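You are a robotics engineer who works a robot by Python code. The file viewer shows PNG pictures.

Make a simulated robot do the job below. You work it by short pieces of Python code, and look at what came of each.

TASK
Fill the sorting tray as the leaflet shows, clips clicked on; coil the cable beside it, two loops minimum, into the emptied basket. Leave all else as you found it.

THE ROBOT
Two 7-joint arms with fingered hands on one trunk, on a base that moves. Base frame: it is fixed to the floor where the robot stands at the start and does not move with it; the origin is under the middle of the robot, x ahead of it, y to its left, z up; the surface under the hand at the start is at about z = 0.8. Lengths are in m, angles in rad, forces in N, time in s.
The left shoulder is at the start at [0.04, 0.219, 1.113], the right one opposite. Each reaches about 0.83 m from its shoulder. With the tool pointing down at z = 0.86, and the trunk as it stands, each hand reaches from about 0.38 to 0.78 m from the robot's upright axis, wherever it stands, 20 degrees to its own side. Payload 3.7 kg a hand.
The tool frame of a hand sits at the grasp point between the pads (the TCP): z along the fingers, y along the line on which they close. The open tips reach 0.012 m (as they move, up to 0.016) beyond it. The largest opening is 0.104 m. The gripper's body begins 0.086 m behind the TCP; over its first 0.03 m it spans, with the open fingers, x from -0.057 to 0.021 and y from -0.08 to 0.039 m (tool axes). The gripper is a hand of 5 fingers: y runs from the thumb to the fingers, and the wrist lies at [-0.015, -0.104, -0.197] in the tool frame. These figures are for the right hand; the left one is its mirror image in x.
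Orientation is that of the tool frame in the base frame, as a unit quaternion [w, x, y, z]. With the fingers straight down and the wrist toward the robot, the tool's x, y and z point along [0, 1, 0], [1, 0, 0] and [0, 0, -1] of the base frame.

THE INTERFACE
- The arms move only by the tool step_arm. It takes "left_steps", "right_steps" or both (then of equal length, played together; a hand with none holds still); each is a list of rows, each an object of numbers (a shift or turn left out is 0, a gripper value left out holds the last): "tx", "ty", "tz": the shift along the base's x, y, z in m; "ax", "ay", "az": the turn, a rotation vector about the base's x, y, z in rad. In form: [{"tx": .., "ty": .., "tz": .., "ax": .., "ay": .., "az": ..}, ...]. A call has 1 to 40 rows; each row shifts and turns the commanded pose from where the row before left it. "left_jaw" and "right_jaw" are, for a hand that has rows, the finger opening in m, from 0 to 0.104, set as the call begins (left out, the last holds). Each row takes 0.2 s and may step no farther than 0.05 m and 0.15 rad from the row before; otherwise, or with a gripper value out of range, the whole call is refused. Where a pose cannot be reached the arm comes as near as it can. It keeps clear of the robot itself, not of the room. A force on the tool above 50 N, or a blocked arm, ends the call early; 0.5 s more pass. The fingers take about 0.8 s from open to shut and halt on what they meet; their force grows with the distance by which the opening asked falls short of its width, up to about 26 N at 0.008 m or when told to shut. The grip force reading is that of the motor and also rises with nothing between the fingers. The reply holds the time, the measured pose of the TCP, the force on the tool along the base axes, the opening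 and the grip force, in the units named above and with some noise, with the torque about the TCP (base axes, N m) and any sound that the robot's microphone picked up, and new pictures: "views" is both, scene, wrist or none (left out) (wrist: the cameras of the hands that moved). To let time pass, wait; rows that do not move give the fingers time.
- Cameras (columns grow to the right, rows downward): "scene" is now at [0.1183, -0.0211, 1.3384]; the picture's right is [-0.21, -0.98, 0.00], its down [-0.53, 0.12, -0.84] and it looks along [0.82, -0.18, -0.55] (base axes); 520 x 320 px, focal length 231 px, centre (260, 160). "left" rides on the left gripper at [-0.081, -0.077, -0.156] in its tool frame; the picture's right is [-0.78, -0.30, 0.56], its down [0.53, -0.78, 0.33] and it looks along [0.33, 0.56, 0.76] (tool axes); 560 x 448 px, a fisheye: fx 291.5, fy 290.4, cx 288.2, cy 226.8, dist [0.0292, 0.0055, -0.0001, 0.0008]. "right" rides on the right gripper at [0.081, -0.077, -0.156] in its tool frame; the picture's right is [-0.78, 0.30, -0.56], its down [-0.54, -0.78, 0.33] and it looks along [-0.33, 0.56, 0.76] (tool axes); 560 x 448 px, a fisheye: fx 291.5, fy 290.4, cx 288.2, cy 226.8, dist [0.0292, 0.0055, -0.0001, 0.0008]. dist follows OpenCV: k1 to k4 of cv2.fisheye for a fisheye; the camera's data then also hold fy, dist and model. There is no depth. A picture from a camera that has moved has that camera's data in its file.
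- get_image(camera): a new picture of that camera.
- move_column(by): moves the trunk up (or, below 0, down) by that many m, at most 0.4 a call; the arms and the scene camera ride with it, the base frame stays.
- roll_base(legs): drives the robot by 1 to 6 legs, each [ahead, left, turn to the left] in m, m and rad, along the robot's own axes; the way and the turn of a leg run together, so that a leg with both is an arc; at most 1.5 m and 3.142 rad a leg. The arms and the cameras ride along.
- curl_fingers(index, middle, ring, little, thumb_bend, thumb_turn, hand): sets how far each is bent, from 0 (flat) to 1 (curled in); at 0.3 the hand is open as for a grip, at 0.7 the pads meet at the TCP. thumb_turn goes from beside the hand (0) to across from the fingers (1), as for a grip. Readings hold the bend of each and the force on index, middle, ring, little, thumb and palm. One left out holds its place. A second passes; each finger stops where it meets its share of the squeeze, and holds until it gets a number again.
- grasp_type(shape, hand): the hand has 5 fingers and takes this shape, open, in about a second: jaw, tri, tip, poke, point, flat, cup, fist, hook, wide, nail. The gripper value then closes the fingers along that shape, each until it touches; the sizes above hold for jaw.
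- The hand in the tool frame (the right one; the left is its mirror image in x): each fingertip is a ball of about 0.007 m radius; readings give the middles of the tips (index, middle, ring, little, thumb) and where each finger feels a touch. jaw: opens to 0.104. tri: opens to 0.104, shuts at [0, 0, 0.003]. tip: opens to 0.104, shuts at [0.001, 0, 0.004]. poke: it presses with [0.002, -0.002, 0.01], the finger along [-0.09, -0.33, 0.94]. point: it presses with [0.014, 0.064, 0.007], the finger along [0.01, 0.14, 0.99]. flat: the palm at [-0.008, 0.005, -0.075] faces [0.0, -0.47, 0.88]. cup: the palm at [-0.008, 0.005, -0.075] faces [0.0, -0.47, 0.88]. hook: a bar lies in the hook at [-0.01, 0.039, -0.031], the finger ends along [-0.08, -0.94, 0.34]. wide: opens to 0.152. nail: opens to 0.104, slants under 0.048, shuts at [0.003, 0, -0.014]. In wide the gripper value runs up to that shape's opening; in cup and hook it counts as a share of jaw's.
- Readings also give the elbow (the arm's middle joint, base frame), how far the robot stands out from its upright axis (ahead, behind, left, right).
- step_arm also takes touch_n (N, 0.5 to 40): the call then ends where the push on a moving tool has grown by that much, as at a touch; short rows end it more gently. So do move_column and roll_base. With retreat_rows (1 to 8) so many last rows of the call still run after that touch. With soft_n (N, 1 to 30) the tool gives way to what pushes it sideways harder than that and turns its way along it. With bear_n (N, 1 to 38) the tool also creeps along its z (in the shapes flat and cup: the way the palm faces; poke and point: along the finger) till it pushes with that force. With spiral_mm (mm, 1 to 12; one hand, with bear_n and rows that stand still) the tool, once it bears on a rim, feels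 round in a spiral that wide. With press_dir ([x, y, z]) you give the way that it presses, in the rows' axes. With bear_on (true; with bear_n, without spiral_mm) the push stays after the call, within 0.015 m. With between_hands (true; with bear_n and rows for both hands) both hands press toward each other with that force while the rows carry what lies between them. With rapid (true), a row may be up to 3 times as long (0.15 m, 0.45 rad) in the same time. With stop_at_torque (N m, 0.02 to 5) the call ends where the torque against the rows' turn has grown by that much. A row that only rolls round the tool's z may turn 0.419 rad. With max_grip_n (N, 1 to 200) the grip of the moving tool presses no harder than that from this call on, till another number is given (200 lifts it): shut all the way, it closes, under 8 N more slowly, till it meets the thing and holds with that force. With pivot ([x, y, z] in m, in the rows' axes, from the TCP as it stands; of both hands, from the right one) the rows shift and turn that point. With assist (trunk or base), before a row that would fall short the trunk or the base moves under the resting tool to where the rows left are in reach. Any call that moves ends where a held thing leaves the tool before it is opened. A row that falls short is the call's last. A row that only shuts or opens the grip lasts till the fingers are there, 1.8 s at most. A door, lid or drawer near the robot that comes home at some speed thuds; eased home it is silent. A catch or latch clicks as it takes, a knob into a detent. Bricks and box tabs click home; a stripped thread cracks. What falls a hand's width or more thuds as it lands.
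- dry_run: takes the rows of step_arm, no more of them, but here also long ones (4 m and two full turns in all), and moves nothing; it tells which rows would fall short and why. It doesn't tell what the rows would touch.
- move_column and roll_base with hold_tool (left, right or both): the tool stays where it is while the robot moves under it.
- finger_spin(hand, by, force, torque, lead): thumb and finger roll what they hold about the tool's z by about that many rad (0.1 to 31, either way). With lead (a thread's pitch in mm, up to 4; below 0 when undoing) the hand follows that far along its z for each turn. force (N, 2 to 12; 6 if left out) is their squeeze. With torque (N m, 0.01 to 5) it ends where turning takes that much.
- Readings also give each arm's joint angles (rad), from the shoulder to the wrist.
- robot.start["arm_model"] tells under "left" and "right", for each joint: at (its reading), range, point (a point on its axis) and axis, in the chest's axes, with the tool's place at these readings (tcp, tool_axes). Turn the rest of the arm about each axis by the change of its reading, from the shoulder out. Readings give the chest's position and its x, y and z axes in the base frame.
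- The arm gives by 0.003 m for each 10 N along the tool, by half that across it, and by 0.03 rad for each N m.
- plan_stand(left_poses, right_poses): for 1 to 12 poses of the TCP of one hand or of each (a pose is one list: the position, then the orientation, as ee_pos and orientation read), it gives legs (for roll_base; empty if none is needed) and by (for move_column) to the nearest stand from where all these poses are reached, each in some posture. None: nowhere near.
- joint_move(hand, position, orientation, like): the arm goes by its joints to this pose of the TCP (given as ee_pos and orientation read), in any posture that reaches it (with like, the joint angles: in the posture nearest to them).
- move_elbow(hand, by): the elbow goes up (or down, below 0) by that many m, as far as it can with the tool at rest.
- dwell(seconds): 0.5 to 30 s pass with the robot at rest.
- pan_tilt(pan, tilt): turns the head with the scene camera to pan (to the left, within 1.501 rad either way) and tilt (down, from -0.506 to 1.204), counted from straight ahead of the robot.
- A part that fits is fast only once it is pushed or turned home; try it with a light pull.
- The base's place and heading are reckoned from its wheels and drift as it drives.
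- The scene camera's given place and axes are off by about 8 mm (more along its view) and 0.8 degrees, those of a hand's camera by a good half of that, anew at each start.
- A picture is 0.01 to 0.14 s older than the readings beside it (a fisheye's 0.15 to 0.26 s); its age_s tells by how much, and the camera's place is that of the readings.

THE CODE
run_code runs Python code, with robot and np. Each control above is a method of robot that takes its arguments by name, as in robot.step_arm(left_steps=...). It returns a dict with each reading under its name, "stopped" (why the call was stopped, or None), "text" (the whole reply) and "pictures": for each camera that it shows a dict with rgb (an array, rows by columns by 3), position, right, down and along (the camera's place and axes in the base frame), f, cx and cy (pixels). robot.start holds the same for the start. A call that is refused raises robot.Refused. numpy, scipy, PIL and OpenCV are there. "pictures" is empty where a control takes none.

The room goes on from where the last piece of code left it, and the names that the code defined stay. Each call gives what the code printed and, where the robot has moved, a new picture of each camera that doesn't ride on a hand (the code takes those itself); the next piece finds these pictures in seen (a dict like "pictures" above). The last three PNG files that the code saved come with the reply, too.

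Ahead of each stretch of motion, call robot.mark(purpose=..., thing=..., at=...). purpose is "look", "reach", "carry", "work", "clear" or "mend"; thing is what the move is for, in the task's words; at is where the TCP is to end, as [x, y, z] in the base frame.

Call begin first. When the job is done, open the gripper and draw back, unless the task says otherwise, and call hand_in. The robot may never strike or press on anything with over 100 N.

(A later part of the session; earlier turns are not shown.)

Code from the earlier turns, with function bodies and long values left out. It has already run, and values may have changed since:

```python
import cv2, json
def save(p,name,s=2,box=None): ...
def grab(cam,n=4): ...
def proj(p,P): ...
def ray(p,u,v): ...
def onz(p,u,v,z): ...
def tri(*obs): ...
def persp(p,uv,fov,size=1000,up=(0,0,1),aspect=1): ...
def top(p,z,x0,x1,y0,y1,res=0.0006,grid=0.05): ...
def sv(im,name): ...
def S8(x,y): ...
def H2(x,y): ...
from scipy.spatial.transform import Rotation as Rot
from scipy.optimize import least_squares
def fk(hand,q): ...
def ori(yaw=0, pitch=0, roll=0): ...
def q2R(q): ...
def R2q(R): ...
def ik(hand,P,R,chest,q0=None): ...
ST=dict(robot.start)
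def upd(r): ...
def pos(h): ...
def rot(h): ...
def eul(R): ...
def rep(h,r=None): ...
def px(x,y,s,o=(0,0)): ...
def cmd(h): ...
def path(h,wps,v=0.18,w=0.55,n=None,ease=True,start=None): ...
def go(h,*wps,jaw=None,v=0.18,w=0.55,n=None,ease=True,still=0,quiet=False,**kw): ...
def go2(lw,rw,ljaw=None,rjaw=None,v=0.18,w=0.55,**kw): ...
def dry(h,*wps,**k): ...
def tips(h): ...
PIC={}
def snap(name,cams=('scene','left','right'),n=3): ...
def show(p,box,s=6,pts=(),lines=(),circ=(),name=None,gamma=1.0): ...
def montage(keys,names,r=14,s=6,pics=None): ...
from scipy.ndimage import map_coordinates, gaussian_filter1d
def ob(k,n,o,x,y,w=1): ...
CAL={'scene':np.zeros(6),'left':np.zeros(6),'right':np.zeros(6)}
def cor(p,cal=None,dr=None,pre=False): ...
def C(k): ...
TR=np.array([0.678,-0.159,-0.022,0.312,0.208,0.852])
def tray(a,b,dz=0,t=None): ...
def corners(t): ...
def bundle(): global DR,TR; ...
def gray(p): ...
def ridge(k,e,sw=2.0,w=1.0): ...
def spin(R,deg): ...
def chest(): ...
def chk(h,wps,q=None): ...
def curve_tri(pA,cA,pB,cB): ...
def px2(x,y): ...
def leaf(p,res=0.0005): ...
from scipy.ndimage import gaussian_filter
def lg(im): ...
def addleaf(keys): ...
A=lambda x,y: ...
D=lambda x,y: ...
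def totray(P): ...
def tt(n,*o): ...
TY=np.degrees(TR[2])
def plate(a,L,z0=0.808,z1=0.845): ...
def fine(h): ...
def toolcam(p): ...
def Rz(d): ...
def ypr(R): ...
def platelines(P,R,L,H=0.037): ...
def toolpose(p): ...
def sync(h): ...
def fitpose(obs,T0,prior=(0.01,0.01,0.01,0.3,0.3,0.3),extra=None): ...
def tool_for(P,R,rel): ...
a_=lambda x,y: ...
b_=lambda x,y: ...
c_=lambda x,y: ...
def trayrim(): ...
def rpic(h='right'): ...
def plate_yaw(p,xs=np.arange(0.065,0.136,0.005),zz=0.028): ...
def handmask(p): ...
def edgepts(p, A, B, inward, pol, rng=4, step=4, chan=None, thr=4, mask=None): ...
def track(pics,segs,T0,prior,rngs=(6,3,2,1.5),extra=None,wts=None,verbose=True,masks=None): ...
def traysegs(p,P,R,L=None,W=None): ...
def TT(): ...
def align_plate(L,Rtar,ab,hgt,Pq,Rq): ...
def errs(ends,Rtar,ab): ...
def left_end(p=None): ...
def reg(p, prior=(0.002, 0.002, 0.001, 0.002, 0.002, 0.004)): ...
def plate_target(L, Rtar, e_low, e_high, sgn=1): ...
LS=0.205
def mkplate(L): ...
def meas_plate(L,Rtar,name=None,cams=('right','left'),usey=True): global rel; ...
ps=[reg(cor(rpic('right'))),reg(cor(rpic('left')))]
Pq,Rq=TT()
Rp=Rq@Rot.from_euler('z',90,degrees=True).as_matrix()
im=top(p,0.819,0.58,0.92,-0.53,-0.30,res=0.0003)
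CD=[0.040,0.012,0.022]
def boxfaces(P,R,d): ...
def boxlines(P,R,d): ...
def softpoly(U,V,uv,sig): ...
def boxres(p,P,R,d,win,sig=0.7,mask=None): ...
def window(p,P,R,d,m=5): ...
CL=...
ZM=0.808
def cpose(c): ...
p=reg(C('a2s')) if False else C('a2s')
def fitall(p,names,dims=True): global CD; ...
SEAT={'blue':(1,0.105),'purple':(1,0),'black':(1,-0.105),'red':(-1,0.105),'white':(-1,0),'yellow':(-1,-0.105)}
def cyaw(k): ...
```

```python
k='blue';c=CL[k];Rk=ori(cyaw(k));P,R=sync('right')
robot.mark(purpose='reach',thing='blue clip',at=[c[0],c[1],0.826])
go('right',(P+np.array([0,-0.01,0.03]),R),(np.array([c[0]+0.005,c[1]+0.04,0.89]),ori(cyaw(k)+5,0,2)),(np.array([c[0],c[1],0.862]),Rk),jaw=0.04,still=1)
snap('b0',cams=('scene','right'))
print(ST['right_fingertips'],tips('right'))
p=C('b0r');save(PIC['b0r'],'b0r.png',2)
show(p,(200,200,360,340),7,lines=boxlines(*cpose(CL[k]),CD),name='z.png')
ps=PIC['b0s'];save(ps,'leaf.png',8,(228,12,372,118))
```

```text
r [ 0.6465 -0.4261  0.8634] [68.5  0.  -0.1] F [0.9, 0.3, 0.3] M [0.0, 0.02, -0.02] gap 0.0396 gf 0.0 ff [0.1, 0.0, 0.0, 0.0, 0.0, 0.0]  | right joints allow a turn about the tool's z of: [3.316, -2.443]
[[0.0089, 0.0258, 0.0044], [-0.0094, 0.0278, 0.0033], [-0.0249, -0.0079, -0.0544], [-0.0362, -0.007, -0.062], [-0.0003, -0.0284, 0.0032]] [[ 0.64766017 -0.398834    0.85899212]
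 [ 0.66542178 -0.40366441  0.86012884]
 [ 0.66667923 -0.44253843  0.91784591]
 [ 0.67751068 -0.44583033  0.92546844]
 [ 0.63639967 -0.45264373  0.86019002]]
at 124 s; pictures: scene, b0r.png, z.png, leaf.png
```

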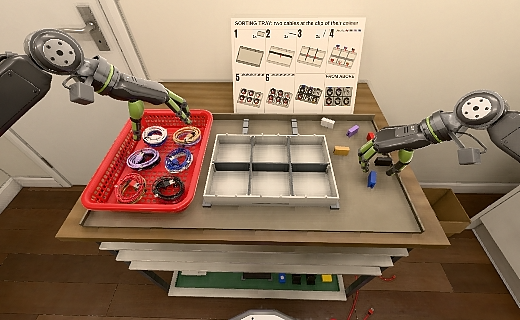

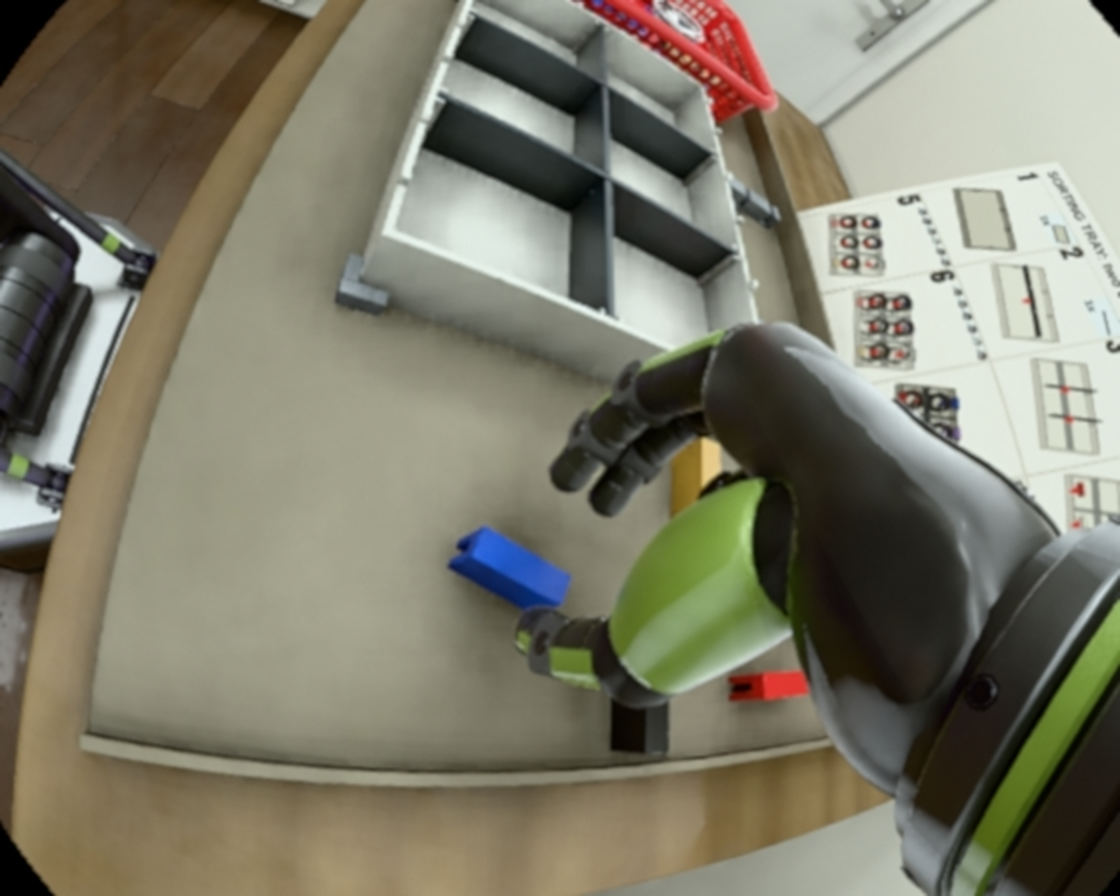

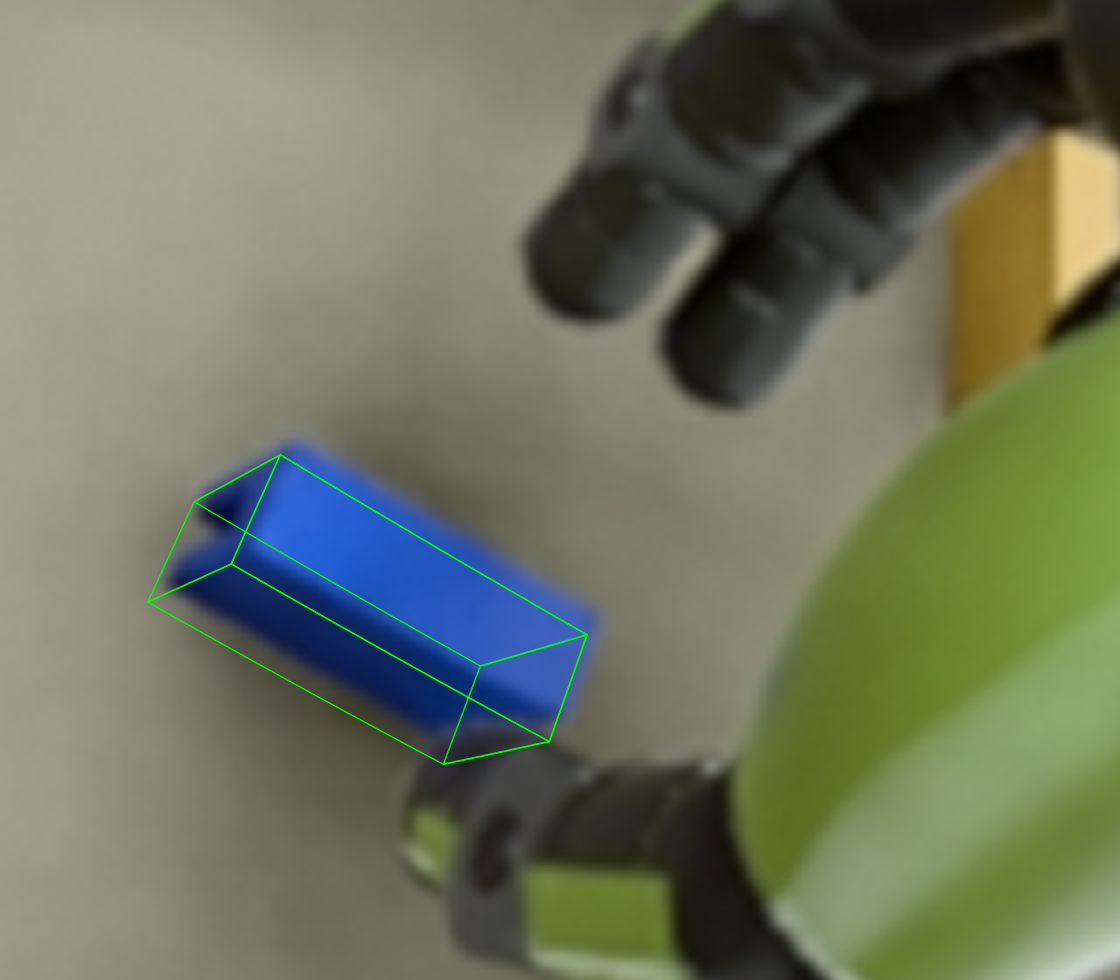

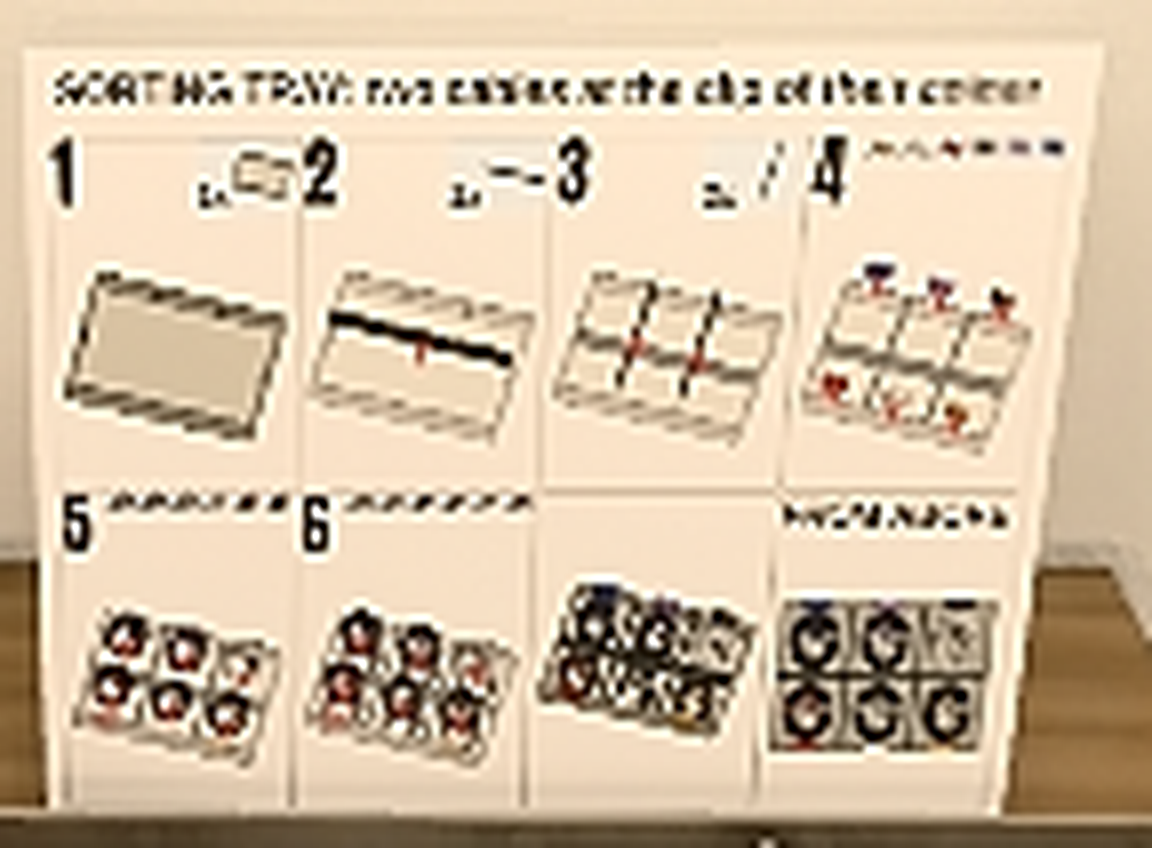

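```python
def fingermask(p,h=None,extra=0.002):
    # True where the picture is free of own fingers (tips and the links behind them, roughly)
    h=h or p['cam'];m=np.ones(p['rgb'].shape[:2],np.uint8);P,R=toolpose(PIC_RAW) if False else (pos(h),rot(h))
    T=np.array(ST[h+'_fingertips']);sx=1 if h=='right' else -1
    for i in (0,1,4):
        d=np.array([0,0.25,-1.]) if i<4 else np.array([0.15*sx,-0.35,-1.]);d/=np.linalg.norm(d)
        for s in np.arange(0,0.05,0.002):
            c=P+R@(T[i]+d*s);uv=proj(p,c);rad=(0.0072+extra+s*0.1)/np.linalg.norm(c-p['position'])*p['f']
            cv2.circle(m,(int(round(uv[0])),int(round(uv[1]))),int(round(rad)),0,-1)
    return m
def fitclip(p,c0,mask=None,dims=False,sig=1.0):
    x=np.r_[c0[0]*1000,c0[1]*1000,c0[2],np.array(CD)*1000]
    for it in range(2):
        W=window(p,*cpose([x[0]/1000,x[1]/1000,x[2]]),x[3:]/1000,8 if it==0 else 5)
        f=lambda x:np.r_[boxres(p,*cpose([x[0]/1000,x[1]/1000,x[2]]),x[3:]/1000 if dims else CD,W,sig*(2 if it==0 else 1),mask),(x[3:]-np.array(CD)*1000)*0.1]
        x=least_squares(f,x,loss='soft_l1',f_scale=15).x
    return [x[0]/1000,x[1]/1000,x[2]],x[3:]/1000
sync('right');m=fingermask(p)
c,d=fitclip(p,CL['blue'],m,True);print(np.round(c,4),np.round(d,4))
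c2,_=fitclip(p,CL['blue'],m,False);print(np.round(c2,4))
pr_=reg(p);print(pr_['regoff']);c3,_=fitclip(pr_,CL['blue'],m,False);print(np.round(c3,4))
q=dict(p);q['rgb']=(p['rgb']*(0.7+0.3*m[...,None])).astype(np.uint8)
show(q,(200,200,360,340),7,lines=boxlines(*cpose(c),d),circ=[(t,0.007) for t in tips('right')[[0,1,4]]],name='z.png')
show(p,(355,325,415,360),16,name='z2.png');
```

```text
[  0.6478  -0.4267 -21.7688] [0.0393 0.0131 0.0248]
[  0.6485  -0.4264 -21.53  ]
[ 0.0015  0.0019 -0.0002]
[  0.6476  -0.4283 -21.3841]
at 124 s; pictures: z.png, z2.png
```

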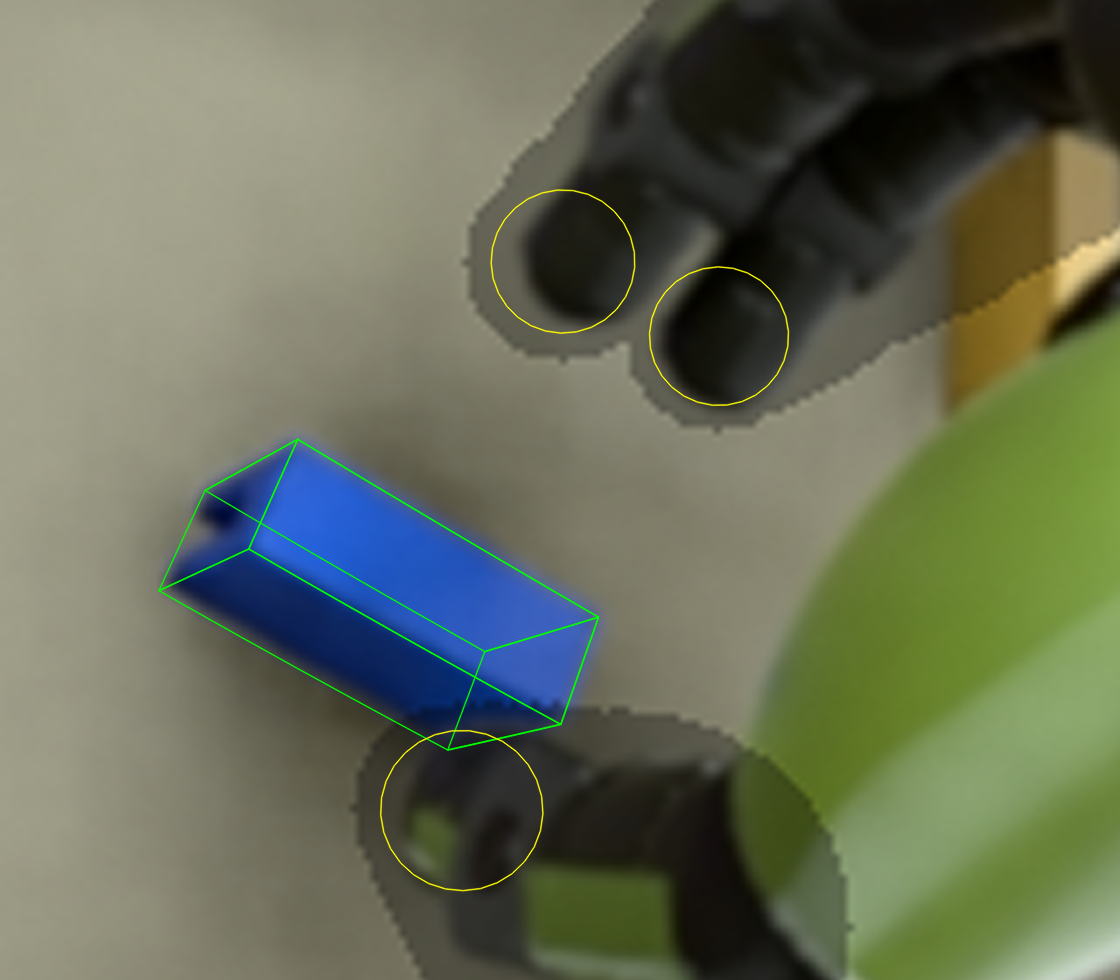

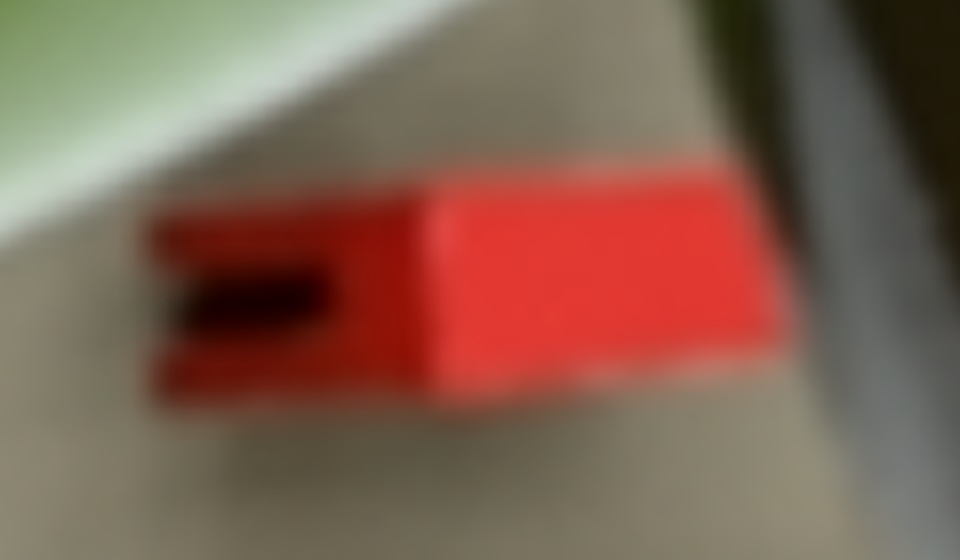

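```python
CD=[0.0395,0.013,0.0242]
CL['blue']=[0.648,-0.4268,-21.6]
k='blue';c=CL[k];Rk=ori(cyaw(k));ZG=0.8285
Pg=np.array([c[0],c[1],ZG])+Rk@np.array([0,0.0005,0])
robot.mark(purpose='reach',thing='blue clip',at=[float(a) for a in Pg])
go('right',(Pg,Rk),jaw=0.028,v=0.08,still=1)
P,R=sync('right');print(Rk.T@(P-Pg))
p=cor(rpic());m=fingermask(p);c2,_=fitclip(p,c,m);print(np.round(c2,4),R.T@(cpose(c2)[0]-P))
show(p,(210,200,370,340),7,lines=boxlines(*cpose(c2),CD),circ=[(t,0.007) for t in tips('right')[[0,1,4]]],name='z.png');print(ST['right_fingertips'])
```

```text
r [ 0.6459 -0.427   0.8247] [68.2 -0.   0. ] F [0.0, -0.1, -0.6] M [-0.01, 0.01, -0.01] gap 0.0291 gf 0.0 ff [0.1, 0.0, 0.1, 0.1, 0.1, 0.0]  | right joints allow a turn about the tool's z of: [3.316, -2.443]
[0.00299033 0.00087248 0.00275179]
[  0.6473  -0.4261 -20.961 ] [-0.00209403 -0.00091245  0.01774668]
[[0.0083, 0.0212, 0.0035], [-0.0091, 0.0214, 0.0041], [-0.0252, -0.0075, -0.0554], [-0.0362, -0.007, -0.062], [-0.0002, -0.0223, 0.0032]]
at 126 s; pictures: scene, z.png
```

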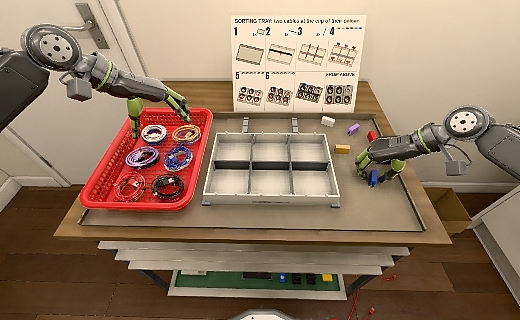

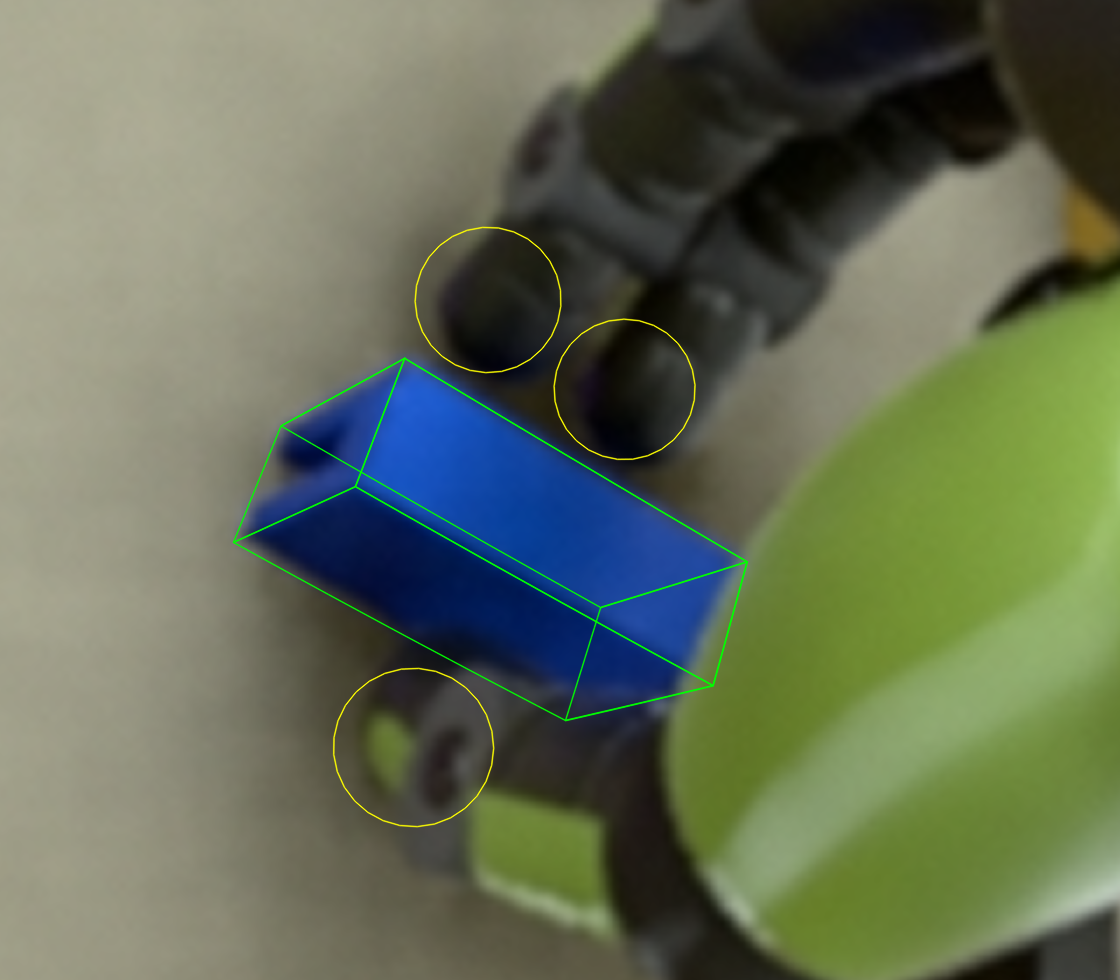

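```python
go('right',jaw=0.0,max_grip_n=14,still=3)
print(ST['right_fingertips'],ST['right_touch'])
P,R=sync('right');print(P)
def fitheld(p,P0,R0c,mask,prior=(0.002,0.002,0.002,0.08,0.08,0.08),extra=None,ps=None):
    # 6-DOF box fit; the prior is in the clip's axes
    x=np.zeros(6);pose=lambda x:(P0+R0c@(x[:3]/1000)+R0c@np.array([0,0,0.015])-R0c@Rot.from_rotvec(x[3:]/50).as_matrix()@np.array([0,0,0.015]),R0c@Rot.from_rotvec(x[3:]/50).as_matrix())
    pl=[(p,mask)]+(ps or [])
    for it in range(2):
        Ws=[window(q,*pose(x),CD,6 if it==0 else 4) for q,m in pl]
        f=lambda x:np.concatenate([boxres(q,*pose(x),CD,W,(1.0 if q['cam']!='scene' else 0.5)*(1.6 if it==0 else 1),m) for (q,m),W in zip(pl,Ws)]+[40*np.r_[x[:3]/1000,x[3:]/50]/np.array(prior)])
        x=least_squares(f,x,loss='soft_l1',f_scale=15).x
    return pose(x)
def gripmask(p):
    m=fingermask(p,extra=0.0)
    cv2.fillPoly(m,[np.array([(303,300),(305,278),(315,258),(335,240),(420,200),(420,360),(303,345)],np.int32)],0)
    return m
p=cor(rpic());save(p,'z.png',7,(210,200,370,340))
```

```text
r [ 0.6459 -0.4272  0.8247] [68.2 -0.   0. ] F [0.0, -0.2, -0.5] M [0.01, 0.01, -0.02] gap 0.0101 gf 13.6 ff [6.4, 6.1, 0.0, 0.0, 12.4, 0.0]  | right joints allow a turn about the tool's z of: [3.316, -2.443]
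[[0.0079, 0.0103, 0.0027], [-0.0103, 0.0088, 0.0038], [-0.025, -0.0077, -0.0599], [-0.0358, -0.007, -0.0657], [-0.0004, -0.0134, 0.0028]] [[0.0079, 0.0064, 0.0027], [-0.0081, 0.0039, 0.0047], None, None, [-0.0001, -0.0081, 0.0022]]
[ 0.64567765 -0.4246048   0.82566179]
at 127 s; pictures: scene, z.png
```

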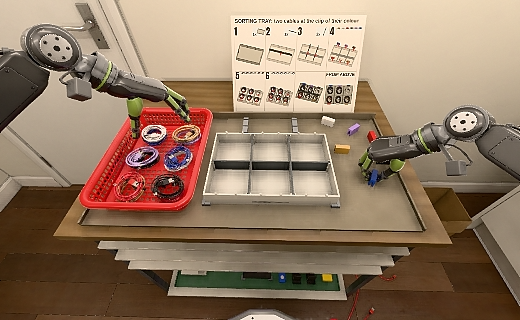

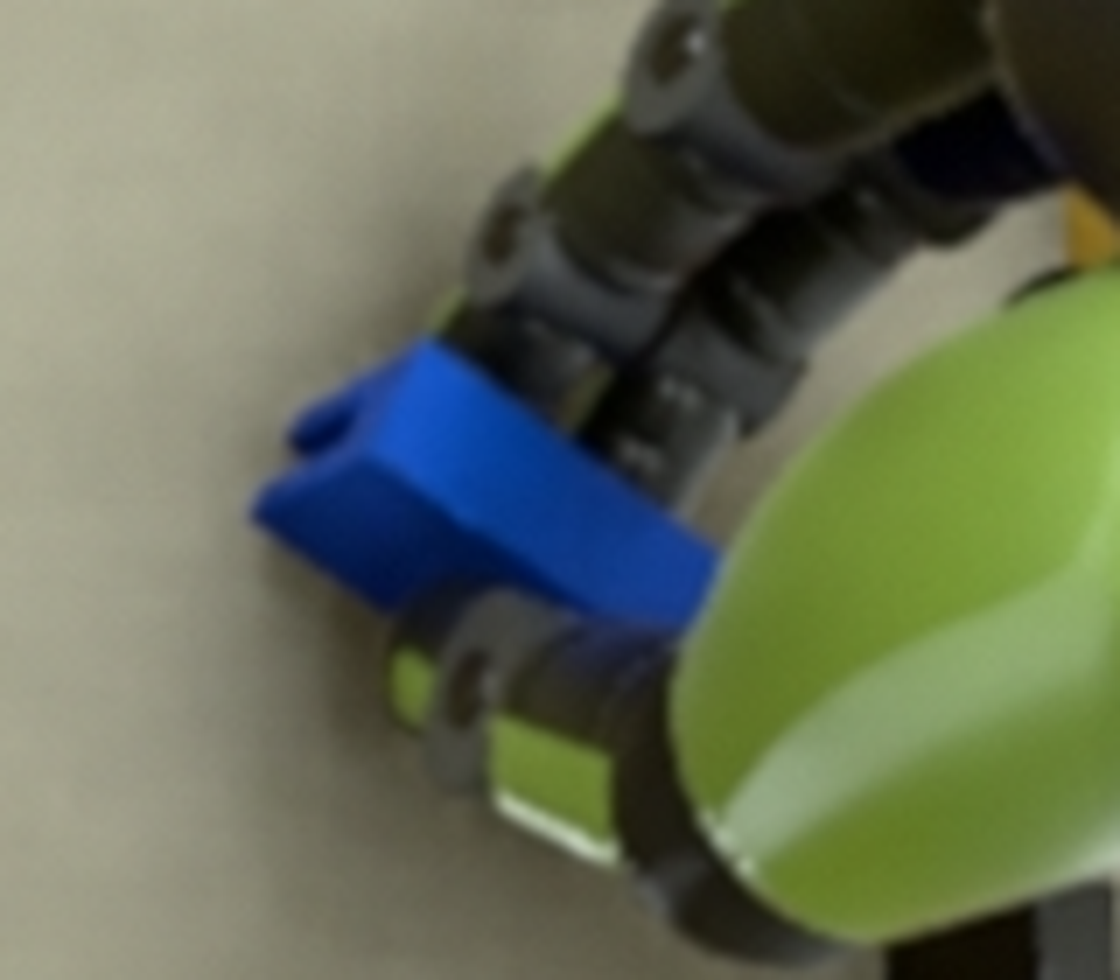

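```python
def cedge(p,A,B,rng,step=2.5,mask=None,thr=5):
    if '_c3' not in p: p['_c3']=gaussian_filter(p['rgb'].astype(float),(0.5,0.5,0))
    g=p['_c3'];Hh,Ww=g.shape[:2]
    n=max(2,int(np.linalg.norm(proj(p,A)-proj(p,B))/step));t=(np.arange(n)+0.5)/n
    P=A+(B-A)*t[:,None];uv=proj(p,P);d=proj(p,P+(B-A)*0.002)-uv;d/=np.linalg.norm(d,axis=1)[:,None];N=np.c_[-d[:,1],d[:,0]]
    s=np.arange(-rng-1,rng+1.01,0.1);out=[]
    for i in range(n):
        u,v=uv[i]
        if not(rng+2<u<Ww-rng-2 and rng+2<v<Hh-rng-2): continue
        if mask is not None and not mask[int(v),int(u)]: continue
        pr_=np.array([np.mean([map_coordinates(g[...,c],[v+s*N[i,1]+a*d[i,1],u+s*N[i,0]+a*d[i,0]],order=1) for a in(-1,0,1)],0) for c in range(3)])
        e=np.linalg.norm(gaussian_filter1d(pr_,5,order=1,axis=1),axis=0)*10;e[:10]=0;e[-10:]=0;j=e.argmax()
        if e[j]>thr and 10<j<len(s)-11: out.append((t[i],uv[i]+s[j]*N[i],N[i]))
    return out
def clipsegs(p,P,R):
    l,w,h=CD[0]/2,CD[1]/2,CD[2];c=R.T@(p['position']-P);sx,sy=np.sign(c[0]),np.sign(c[1]);e=0.0015
    return [((l-e,sy*w,h),(-l+e,sy*w,h)),((l-e,-sy*w,h),(-l+e,-sy*w,h)),((sx*l,w-e,h),(sx*l,-w+e,h)),((-sx*l,w-e,h),(-sx*l,-w+e,h)),
            ((sx*l,sy*w,h-e),(sx*l,sy*w,0.003)),((sx*l,-sy*w,h-e),(sx*l,-sy*w,0.003)),((l-e,sy*w,0),(-l+e,sy*w,0)),((-sx*l,sy*w,h-e),(-sx*l,sy*w,0.003))]
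def trackclip(pl,T0,prior,extra=None,rngs=(5,3,2,1.5),verbose=True):
    P0,Rm=T0;x=np.zeros(6);o_=np.array([0,0,0.015])
    def pose(x):
        R=Rm@Rot.from_rotvec(x[3:]).as_matrix();return P0+Rm@(x[:3]+o_)-R@o_,R
    for rng in rngs:
        P,R=pose(x);M=[]
        for p,m in pl:
            for A,B in clipsegs(p,P,R):
                A,B=np.array(A),np.array(B);o=cedge(p,P+R@A,P+R@B,rng if p['cam']=='right' else max(1.2,rng*0.6),mask=m)
                if o: M.append((p,np.array([A+(B-A)*a[0] for a in o]),np.array([a[1] for a in o]),np.array([a[2] for a in o]),min(1,(5/len(o))**0.5)))
        def f(x):
            P,R=pose(x)
            return np.concatenate([((proj(p,P+m@R.T)-uv)*N).sum(1)*w/0.5 for p,m,uv,N,w in M]+[np.array(extra(P,R)) if extra else [],x/np.array(prior)])
        x=least_squares(f,x,loss='soft_l1',x_scale=0.01).x
    P,R=pose(x)
    if verbose: print('edges',[(p['cam'][0],len(m),round(float(np.median(((proj(p,P+m@R.T)-uv)*N).sum(1))),1)) for p,m,uv,N,w in M])
    return P,R
def gripmask(p):
    m=np.ones(p['rgb'].shape[:2],np.uint8)
    cv2.fillPoly(m,[np.array([(262,300),(263,286),(270,279),(282,280),(295,286),(304,286),(309,274),(318,260),(335,242),(420,200),(420,360),(262,345)],np.int32)],0)
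    return m
def tipfit():
    T=np.array(ST['right_fingertips']);a=np.arctan2(T[0,1]-T[1,1],T[0,0]-T[1,0]);mid=((T[0]+T[1])/2+T[4])/2
    return a,mid
def inhand(p,Pt,Rt,rel0=None,zb=None,name=None):
    a,mid=tipfit()
    Rr=Rot.from_euler('z',a).as_matrix()@np.diag([1,-1,-1.])
    if rel0 is None: rel0=(np.array([-0.001,mid[1],zb]),Rr)
    cm=Pt+Rt@mid
    P,R=trackclip([(p,gripmask(p))],(Pt+Rt@rel0[0],Rt@rel0[1]),(0.003,0.002,0.001,0.08,0.08,0.05),extra=lambda P,R:[(cm-P)@R[:,1]/0.0008])
    rl=(Rt.T@(P-Pt),Rt.T@R);print('rel',np.round(rl[0],4),np.round(Rot.from_matrix(np.diag([1,-1,-1.])@rl[1]).as_rotvec(degrees=True),1),'tips yaw',round(-np.degrees(a),1),'mid',np.round(mid,4))
    if name: show(p,(225,220,335,315),10,lines=boxlines(P,R,CD),name=name)
    return rl
raw=rpic();Pt,Rt=toolpose(raw);p=cor(raw);print(Pt)
relc=inhand(p,Pt,Rt,zb=0.8252-ZM,name='z.png')
```

```text
[ 0.64567765 -0.4246048   0.82566179]
edges [('r', 12, -0.1), ('r', 18, 0.2), ('r', 4, -0.1), ('r', 5, -0.6), ('r', 5, 0.5), ('r', 8, -0.1)]
rel [-0.0031 -0.0015  0.0158] [  1.2   6.3 -10.3] tips yaw -4.7 mid [-0.0008 -0.0019  0.003 ]
at 127 s; pictures: z.png
```

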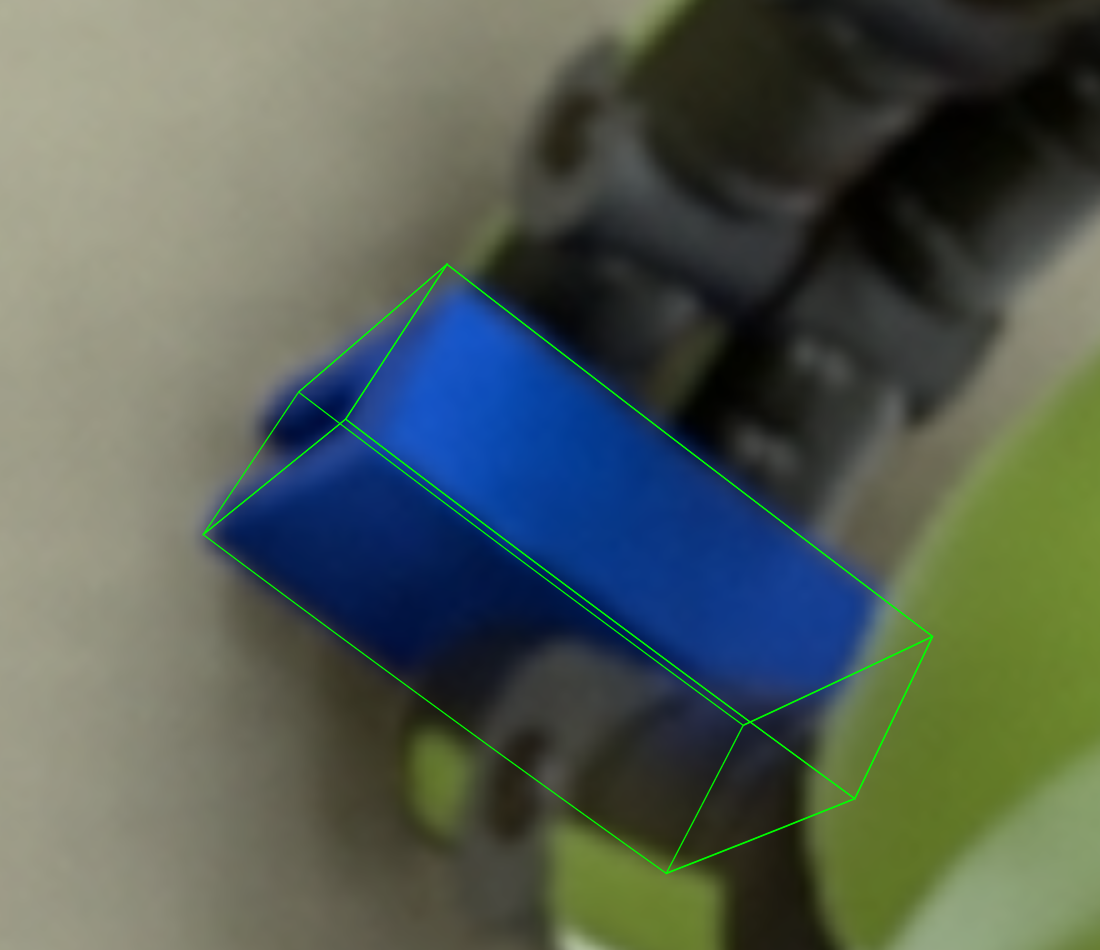

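```python
CP=dict(l=0.020,w=0.0065,h=0.024,s=0.0021,d=0.015,cw=0.0025,ch=0.003)
def clipfaces(P,R,cam,c=None):
    c=c or CP;l,w,h,s,d,cw,ch=[c[k] for k in('l','w','h','s','d','cw','ch')];v=R.T@(cam-P);sx,sy=np.sign(v[0]),np.sign(v[1])
    V=lambda a:P+(np.array(a)*[sx,sy,1])@R.T
    Q=lambda a,b:V([(l,*a),(-l,*a),(-l,*b),(l,*b)])
    prof=[(w,0),(w,h),(-w,h),(-w,0),(-s-cw,0),(-s,ch),(-s,d),(s,d),(s,ch),(s+cw,0)]
    F=[(0,Q((-s-cw,0),(-s,ch))),(0,Q((-s,ch),(-s,d))),(0,Q((s,ch),(s,d))),(1,V([(l,*a) for a in prof]))]
    if abs(v[1])>w: F.append((2,Q((w,0),(w,h))))
    return F+[(3,Q((w,h),(-w,h)))]
def cliplines(P,R,cam): return [list(F)+[F[0]] for i,F in clipfaces(P,R,cam)[3:]]
class Win:
    def __init__(s,p,win,mask,sig,grid=14):
        s.p=p;s.win=win;s.sig=sig;x0,y0,x1,y1=win;s.I=p['rgb'][y0:y1,x0:x1].astype(float).reshape(-1,3)
        s.w=np.ones(len(s.I)) if mask is None else mask[y0:y1,x0:x1].ravel().astype(float)
        U,V=np.meshgrid(np.arange(x1-x0),np.arange(y1-y0));s.u=(U.ravel()-U.mean())/40;s.v=(V.ravel()-V.mean())/40
        s.B=np.array([(np.clip(1-abs(U-a)/grid,0,1)*np.clip(1-abs(V-b)/grid,0,1)).ravel() for a in np.arange(0,x1-x0+grid-1,grid) for b in np.arange(0,y1-y0+grid-1,grid)]).T
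    def alphas(s,P,R,c=None,ss=6):
        x0,y0,x1,y1=s.win;lab=np.full(((y1-y0)*ss,(x1-x0)*ss),9,np.uint8)
        for i,F in clipfaces(P,R,s.p['position'],c):
            uv=(proj(s.p,F)-[x0-0.5,y0-0.5])*ss-0.5;cv2.fillPoly(lab,[np.round(uv*16).astype(np.int32)],i,cv2.LINE_8,4)
        return [cv2.GaussianBlur(cv2.resize((lab==i).astype(np.float32),(x1-x0,y1-y0),interpolation=cv2.INTER_AREA),(0,0),s.sig) for i in range(4)]
    def band(s,P,R,n):
        a=(sum(s.alphas(P,R))>0.5).astype(np.uint8);s.w=s.w*cv2.dilate(a,cv2.getStructuringElement(cv2.MORPH_ELLIPSE,(2*n+1,2*n+1))).ravel();s.k=s.w>0;s.Bk=s.B[s.k];s.Bk=s.Bk[:,s.Bk.sum(0)>0.5]
    def res(s,P,R,c=None):
        k=s.k;A=[a.ravel()[k] for a in s.alphas(P,R,c)];bg=np.clip(1-sum(A),0,1);u,v=s.u[k],s.v[k]
        A=np.c_[np.array(A+[A[3]*u,A[3]*v,A[2]*u,A[2]*v]).T,s.Bk*bg[:,None]];I=s.I[k]
        co=np.linalg.solve(A.T@A+1e-3*np.eye(A.shape[1]),A.T@I);return (A@co-I).ravel()
def gn(f,x,step,its=6,fs=12):
    x=np.array(x,float);cost=lambda r:np.sum(np.sqrt(1+(r/fs)**2));r=f(x)
    for it in range(its):
        J=np.array([(f(x+e)-f(x-e))/(2*st) for e,st in zip(np.diag(step),step)]).T;w=(1+(r/fs)**2)**-0.5;w[-NPRI[0]:]=1
        dx=-np.linalg.solve((J*w[:,None]).T@J+1e-9*np.eye(len(x)),(J*w[:,None]).T@r)
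        cst=lambda r:2*fs**2*cost(r[:-NPRI[0]])+np.sum(r[-NPRI[0]:]**2)
        best=min([(cst(rr),k,rr) for k in(0.5,1,2) for rr in[f(x+k*dx)]],key=lambda t:t[0])
        if best[0]>=cst(r): break
        x=x+best[1]*dx;r=best[2]
    return x,r
NPRI=[1]
def fitc(pl,T0,prior,extra=None,free=(),passes=2):
    P0,Rm=T0;o_=np.array([0,0,0.015]);x=np.zeros(6+len(free))
    def pose(x):
        R=Rm@Rot.from_rotvec(x[3:6]).as_matrix();return P0+Rm@(x[:3]+o_)-R@o_,R
    cp=lambda x:{**CP,**{k:CP[k]+x[6+i] for i,k in enumerate(free)}}
    for it in range(passes):
        Ws=[]
        for p,m in pl:
            n=(6 if it==0 else 4) if p['cam']=='right' else 3
            W=Win(p,window(p,*pose(x),CD,n+2),m,{'scene':0.45}.get(p['cam'],1.0));W.band(*pose(x),n);Ws.append(W)
        pri=lambda x:30*np.r_[np.array(extra(*pose(x))) if extra else [],x/np.r_[prior,[0.002]*len(free)]];NPRI[0]=len(pri(x))
        x,r=gn(lambda x:np.concatenate([W.res(*pose(x),cp(x)) for W in Ws]+[pri(x)]),x,np.r_[[0.0002]*3,0.015,0.012,0.012,[0.0002]*len(free)])
    if free: print({k:round(v*1000,2) for k,v in cp(x).items()})
    return (*pose(x),float(np.sqrt(np.mean(r[:-NPRI[0]]**2))))
import time;t0=time.time()
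p0=C('b0r');
P_,R_,e=fitc([(p0,None if False else (lambda m:(cv2.circle(m,(270,320),17,0,-1),m)[1])(np.ones((448,560),np.uint8)))],cpose(CL['blue']),(0.003,0.003,0.0001,0.002,0.002,0.1),free=('l','w','h','s','d','cw'))
print(P_,ypr(R_),e,time.time()-t0)
def inhand(p,Pt,Rt,rel0=None,zb=None,name=None,pz=0.001,more=()):
    a,mid=tipfit()
    Rr=Rot.from_euler('z',a).as_matrix()@np.diag([1,-1,-1.])
    if rel0 is None: rel0=(np.array([-0.001,mid[1],zb]),Rr)
    cm=Pt+Rt@mid
    P,R,e=fitc([(p,gripmask(p))]+list(more),(Pt+Rt@rel0[0],Rt@rel0[1]),(0.003,0.002,pz,0.06,0.04,0.05),extra=lambda P,R:[(cm-P)@R[:,1]/0.0008])
    rl=(Rt.T@(P-Pt),Rt.T@R);print('rel',np.round(rl[0],4),np.round(Rot.from_matrix(np.diag([1,-1,-1.])@rl[1]).as_rotvec(degrees=True),1),'tips yaw',round(-np.degrees(a),1),'mid',np.round(mid,4),'rms',round(e,1))
    if name: show(p,(225,220,335,315),10,lines=cliplines(P,R,p['position']),name=name)
    return rl
relc=inhand(p,Pt,Rt,zb=0.8252-ZM,name='z.png');print(time.time()-t0)
```

```text
{'l': np.float64(19.86), 'w': np.float64(6.17), 'h': np.float64(23.56), 's': np.float64(2.06), 'd': np.float64(15.04), 'cw': np.float64(1.36), 'ch': 3.0}
[ 0.64836832 -0.42616373  0.8080024 ] [-2.084e+01  0.000e+00  1.000e-02] 5.076512979191865 0.2641324996948242
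rel [-0.0032 -0.0007  0.0173] [ 1.5  1.1 -6.3] tips yaw -4.7 mid [-0.0008 -0.0019  0.003 ] rms 7.5
0.7016561031341553
at 127 s; pictures: z.png
```

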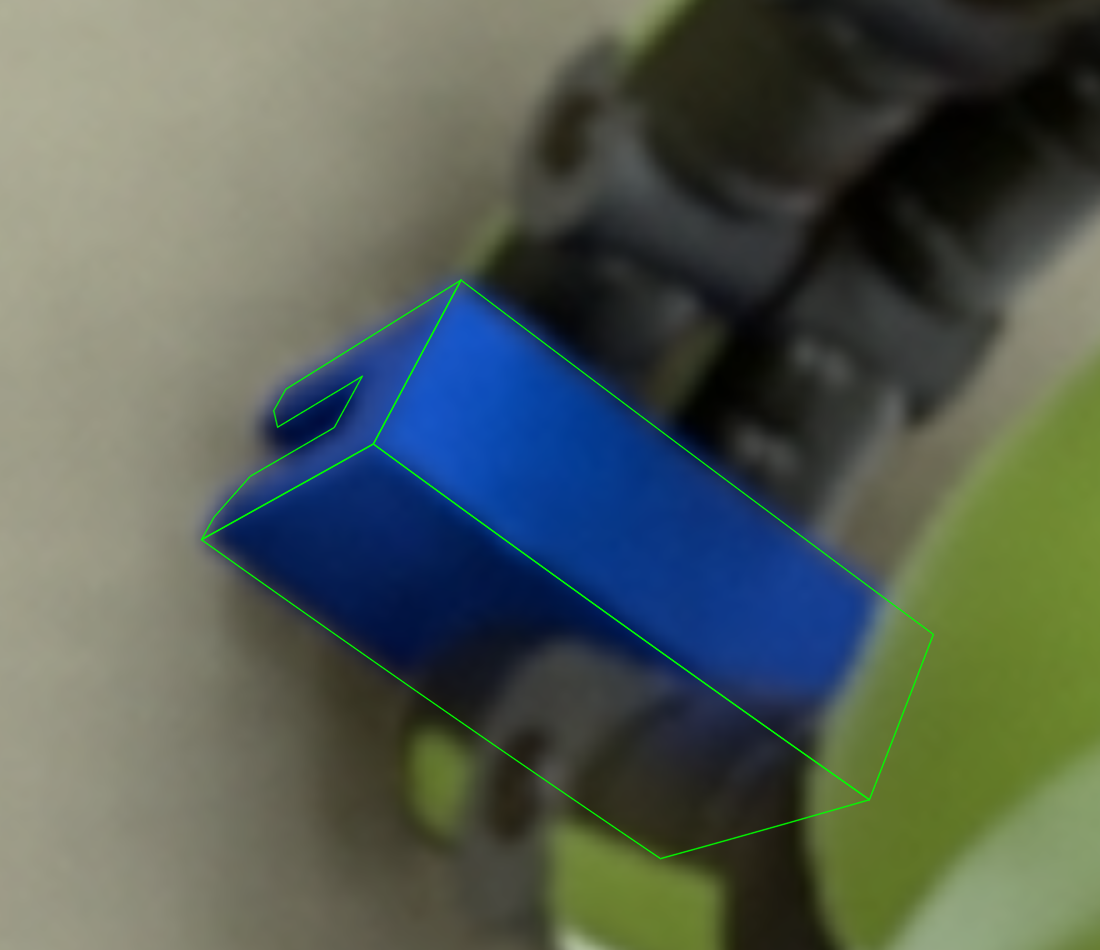

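```python
CP.update(l=0.0199,w=0.0062,h=0.0236,cw=0.0016)
relc=inhand(p,Pt,Rt,zb=0.8252-ZM)
Rz90=Rot.from_euler('z',90,degrees=True).as_matrix()
def seatpose(k,dz,da=0,db=0): s=SEAT[k];return tray(s[0]*TR[4]/2+da,s[1]+db,dz),TT()[1]@Rz90
Ps,Rs=tool_for(*seatpose('blue',0.010),relc);print(Ps,eul(Rs))
P,R=sync('right');Pl,Rl=sync('left')
robot.mark(purpose='carry',thing='blue clip',at=[float(a) for a in Ps])
go2([(Pl,Rl),(np.array([0.70,0.16,0.96]),ori(-60)),(np.array([0.70,0.16,0.96]),ori(-60))],[(P+np.array([0,0.003,0.045]),R),(np.array([0.70,-0.33,0.905]),ori(48)),(Ps+np.array([-0.005,-0.03,0.018]),Rs),(Ps,Rs)],v=0.2)
go('right',still=1,quiet=True)
snap('b1')
for k in 'slr': save(PIC['b1'+k],'b1'+k+'.png',2)
```

```text
rel [-0.0022 -0.0019  0.0153] [ 2.2  0.7 -6.2] tips yaw -4.7 mid [-0.0008 -0.0019  0.003 ] rms 7.3
[ 0.79452206 -0.05583642  0.87562547] [4.5 2.3 0.6]
l [0.7002 0.1622 0.961 ] [-60.    0.3   0.1] F [-0.7, -0.1, 0.2] M [-0.02, -0.01, 0.0] gap 0.1035 gf 0.0 ff [0.0, 0.1, 0.1, 0.0, 0.0, 0.0] 
r [ 0.7976 -0.0585  0.8762] [4.6 2.4 0.6] F [0.5, 1.0, -0.9] M [0.0, -0.03, -0.04] gap 0.0084 gf 14.1 ff [5.5, 6.9, 0.1, 0.1, 12.5, 0.1]  | left joints allow a turn about the tool's z of: [2.094, -3.84] | right joints allow a turn about the tool's z of: [0.873, -1.396]
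at 132 s; pictures: scene, b1s.png, b1l.png, b1r.png
```

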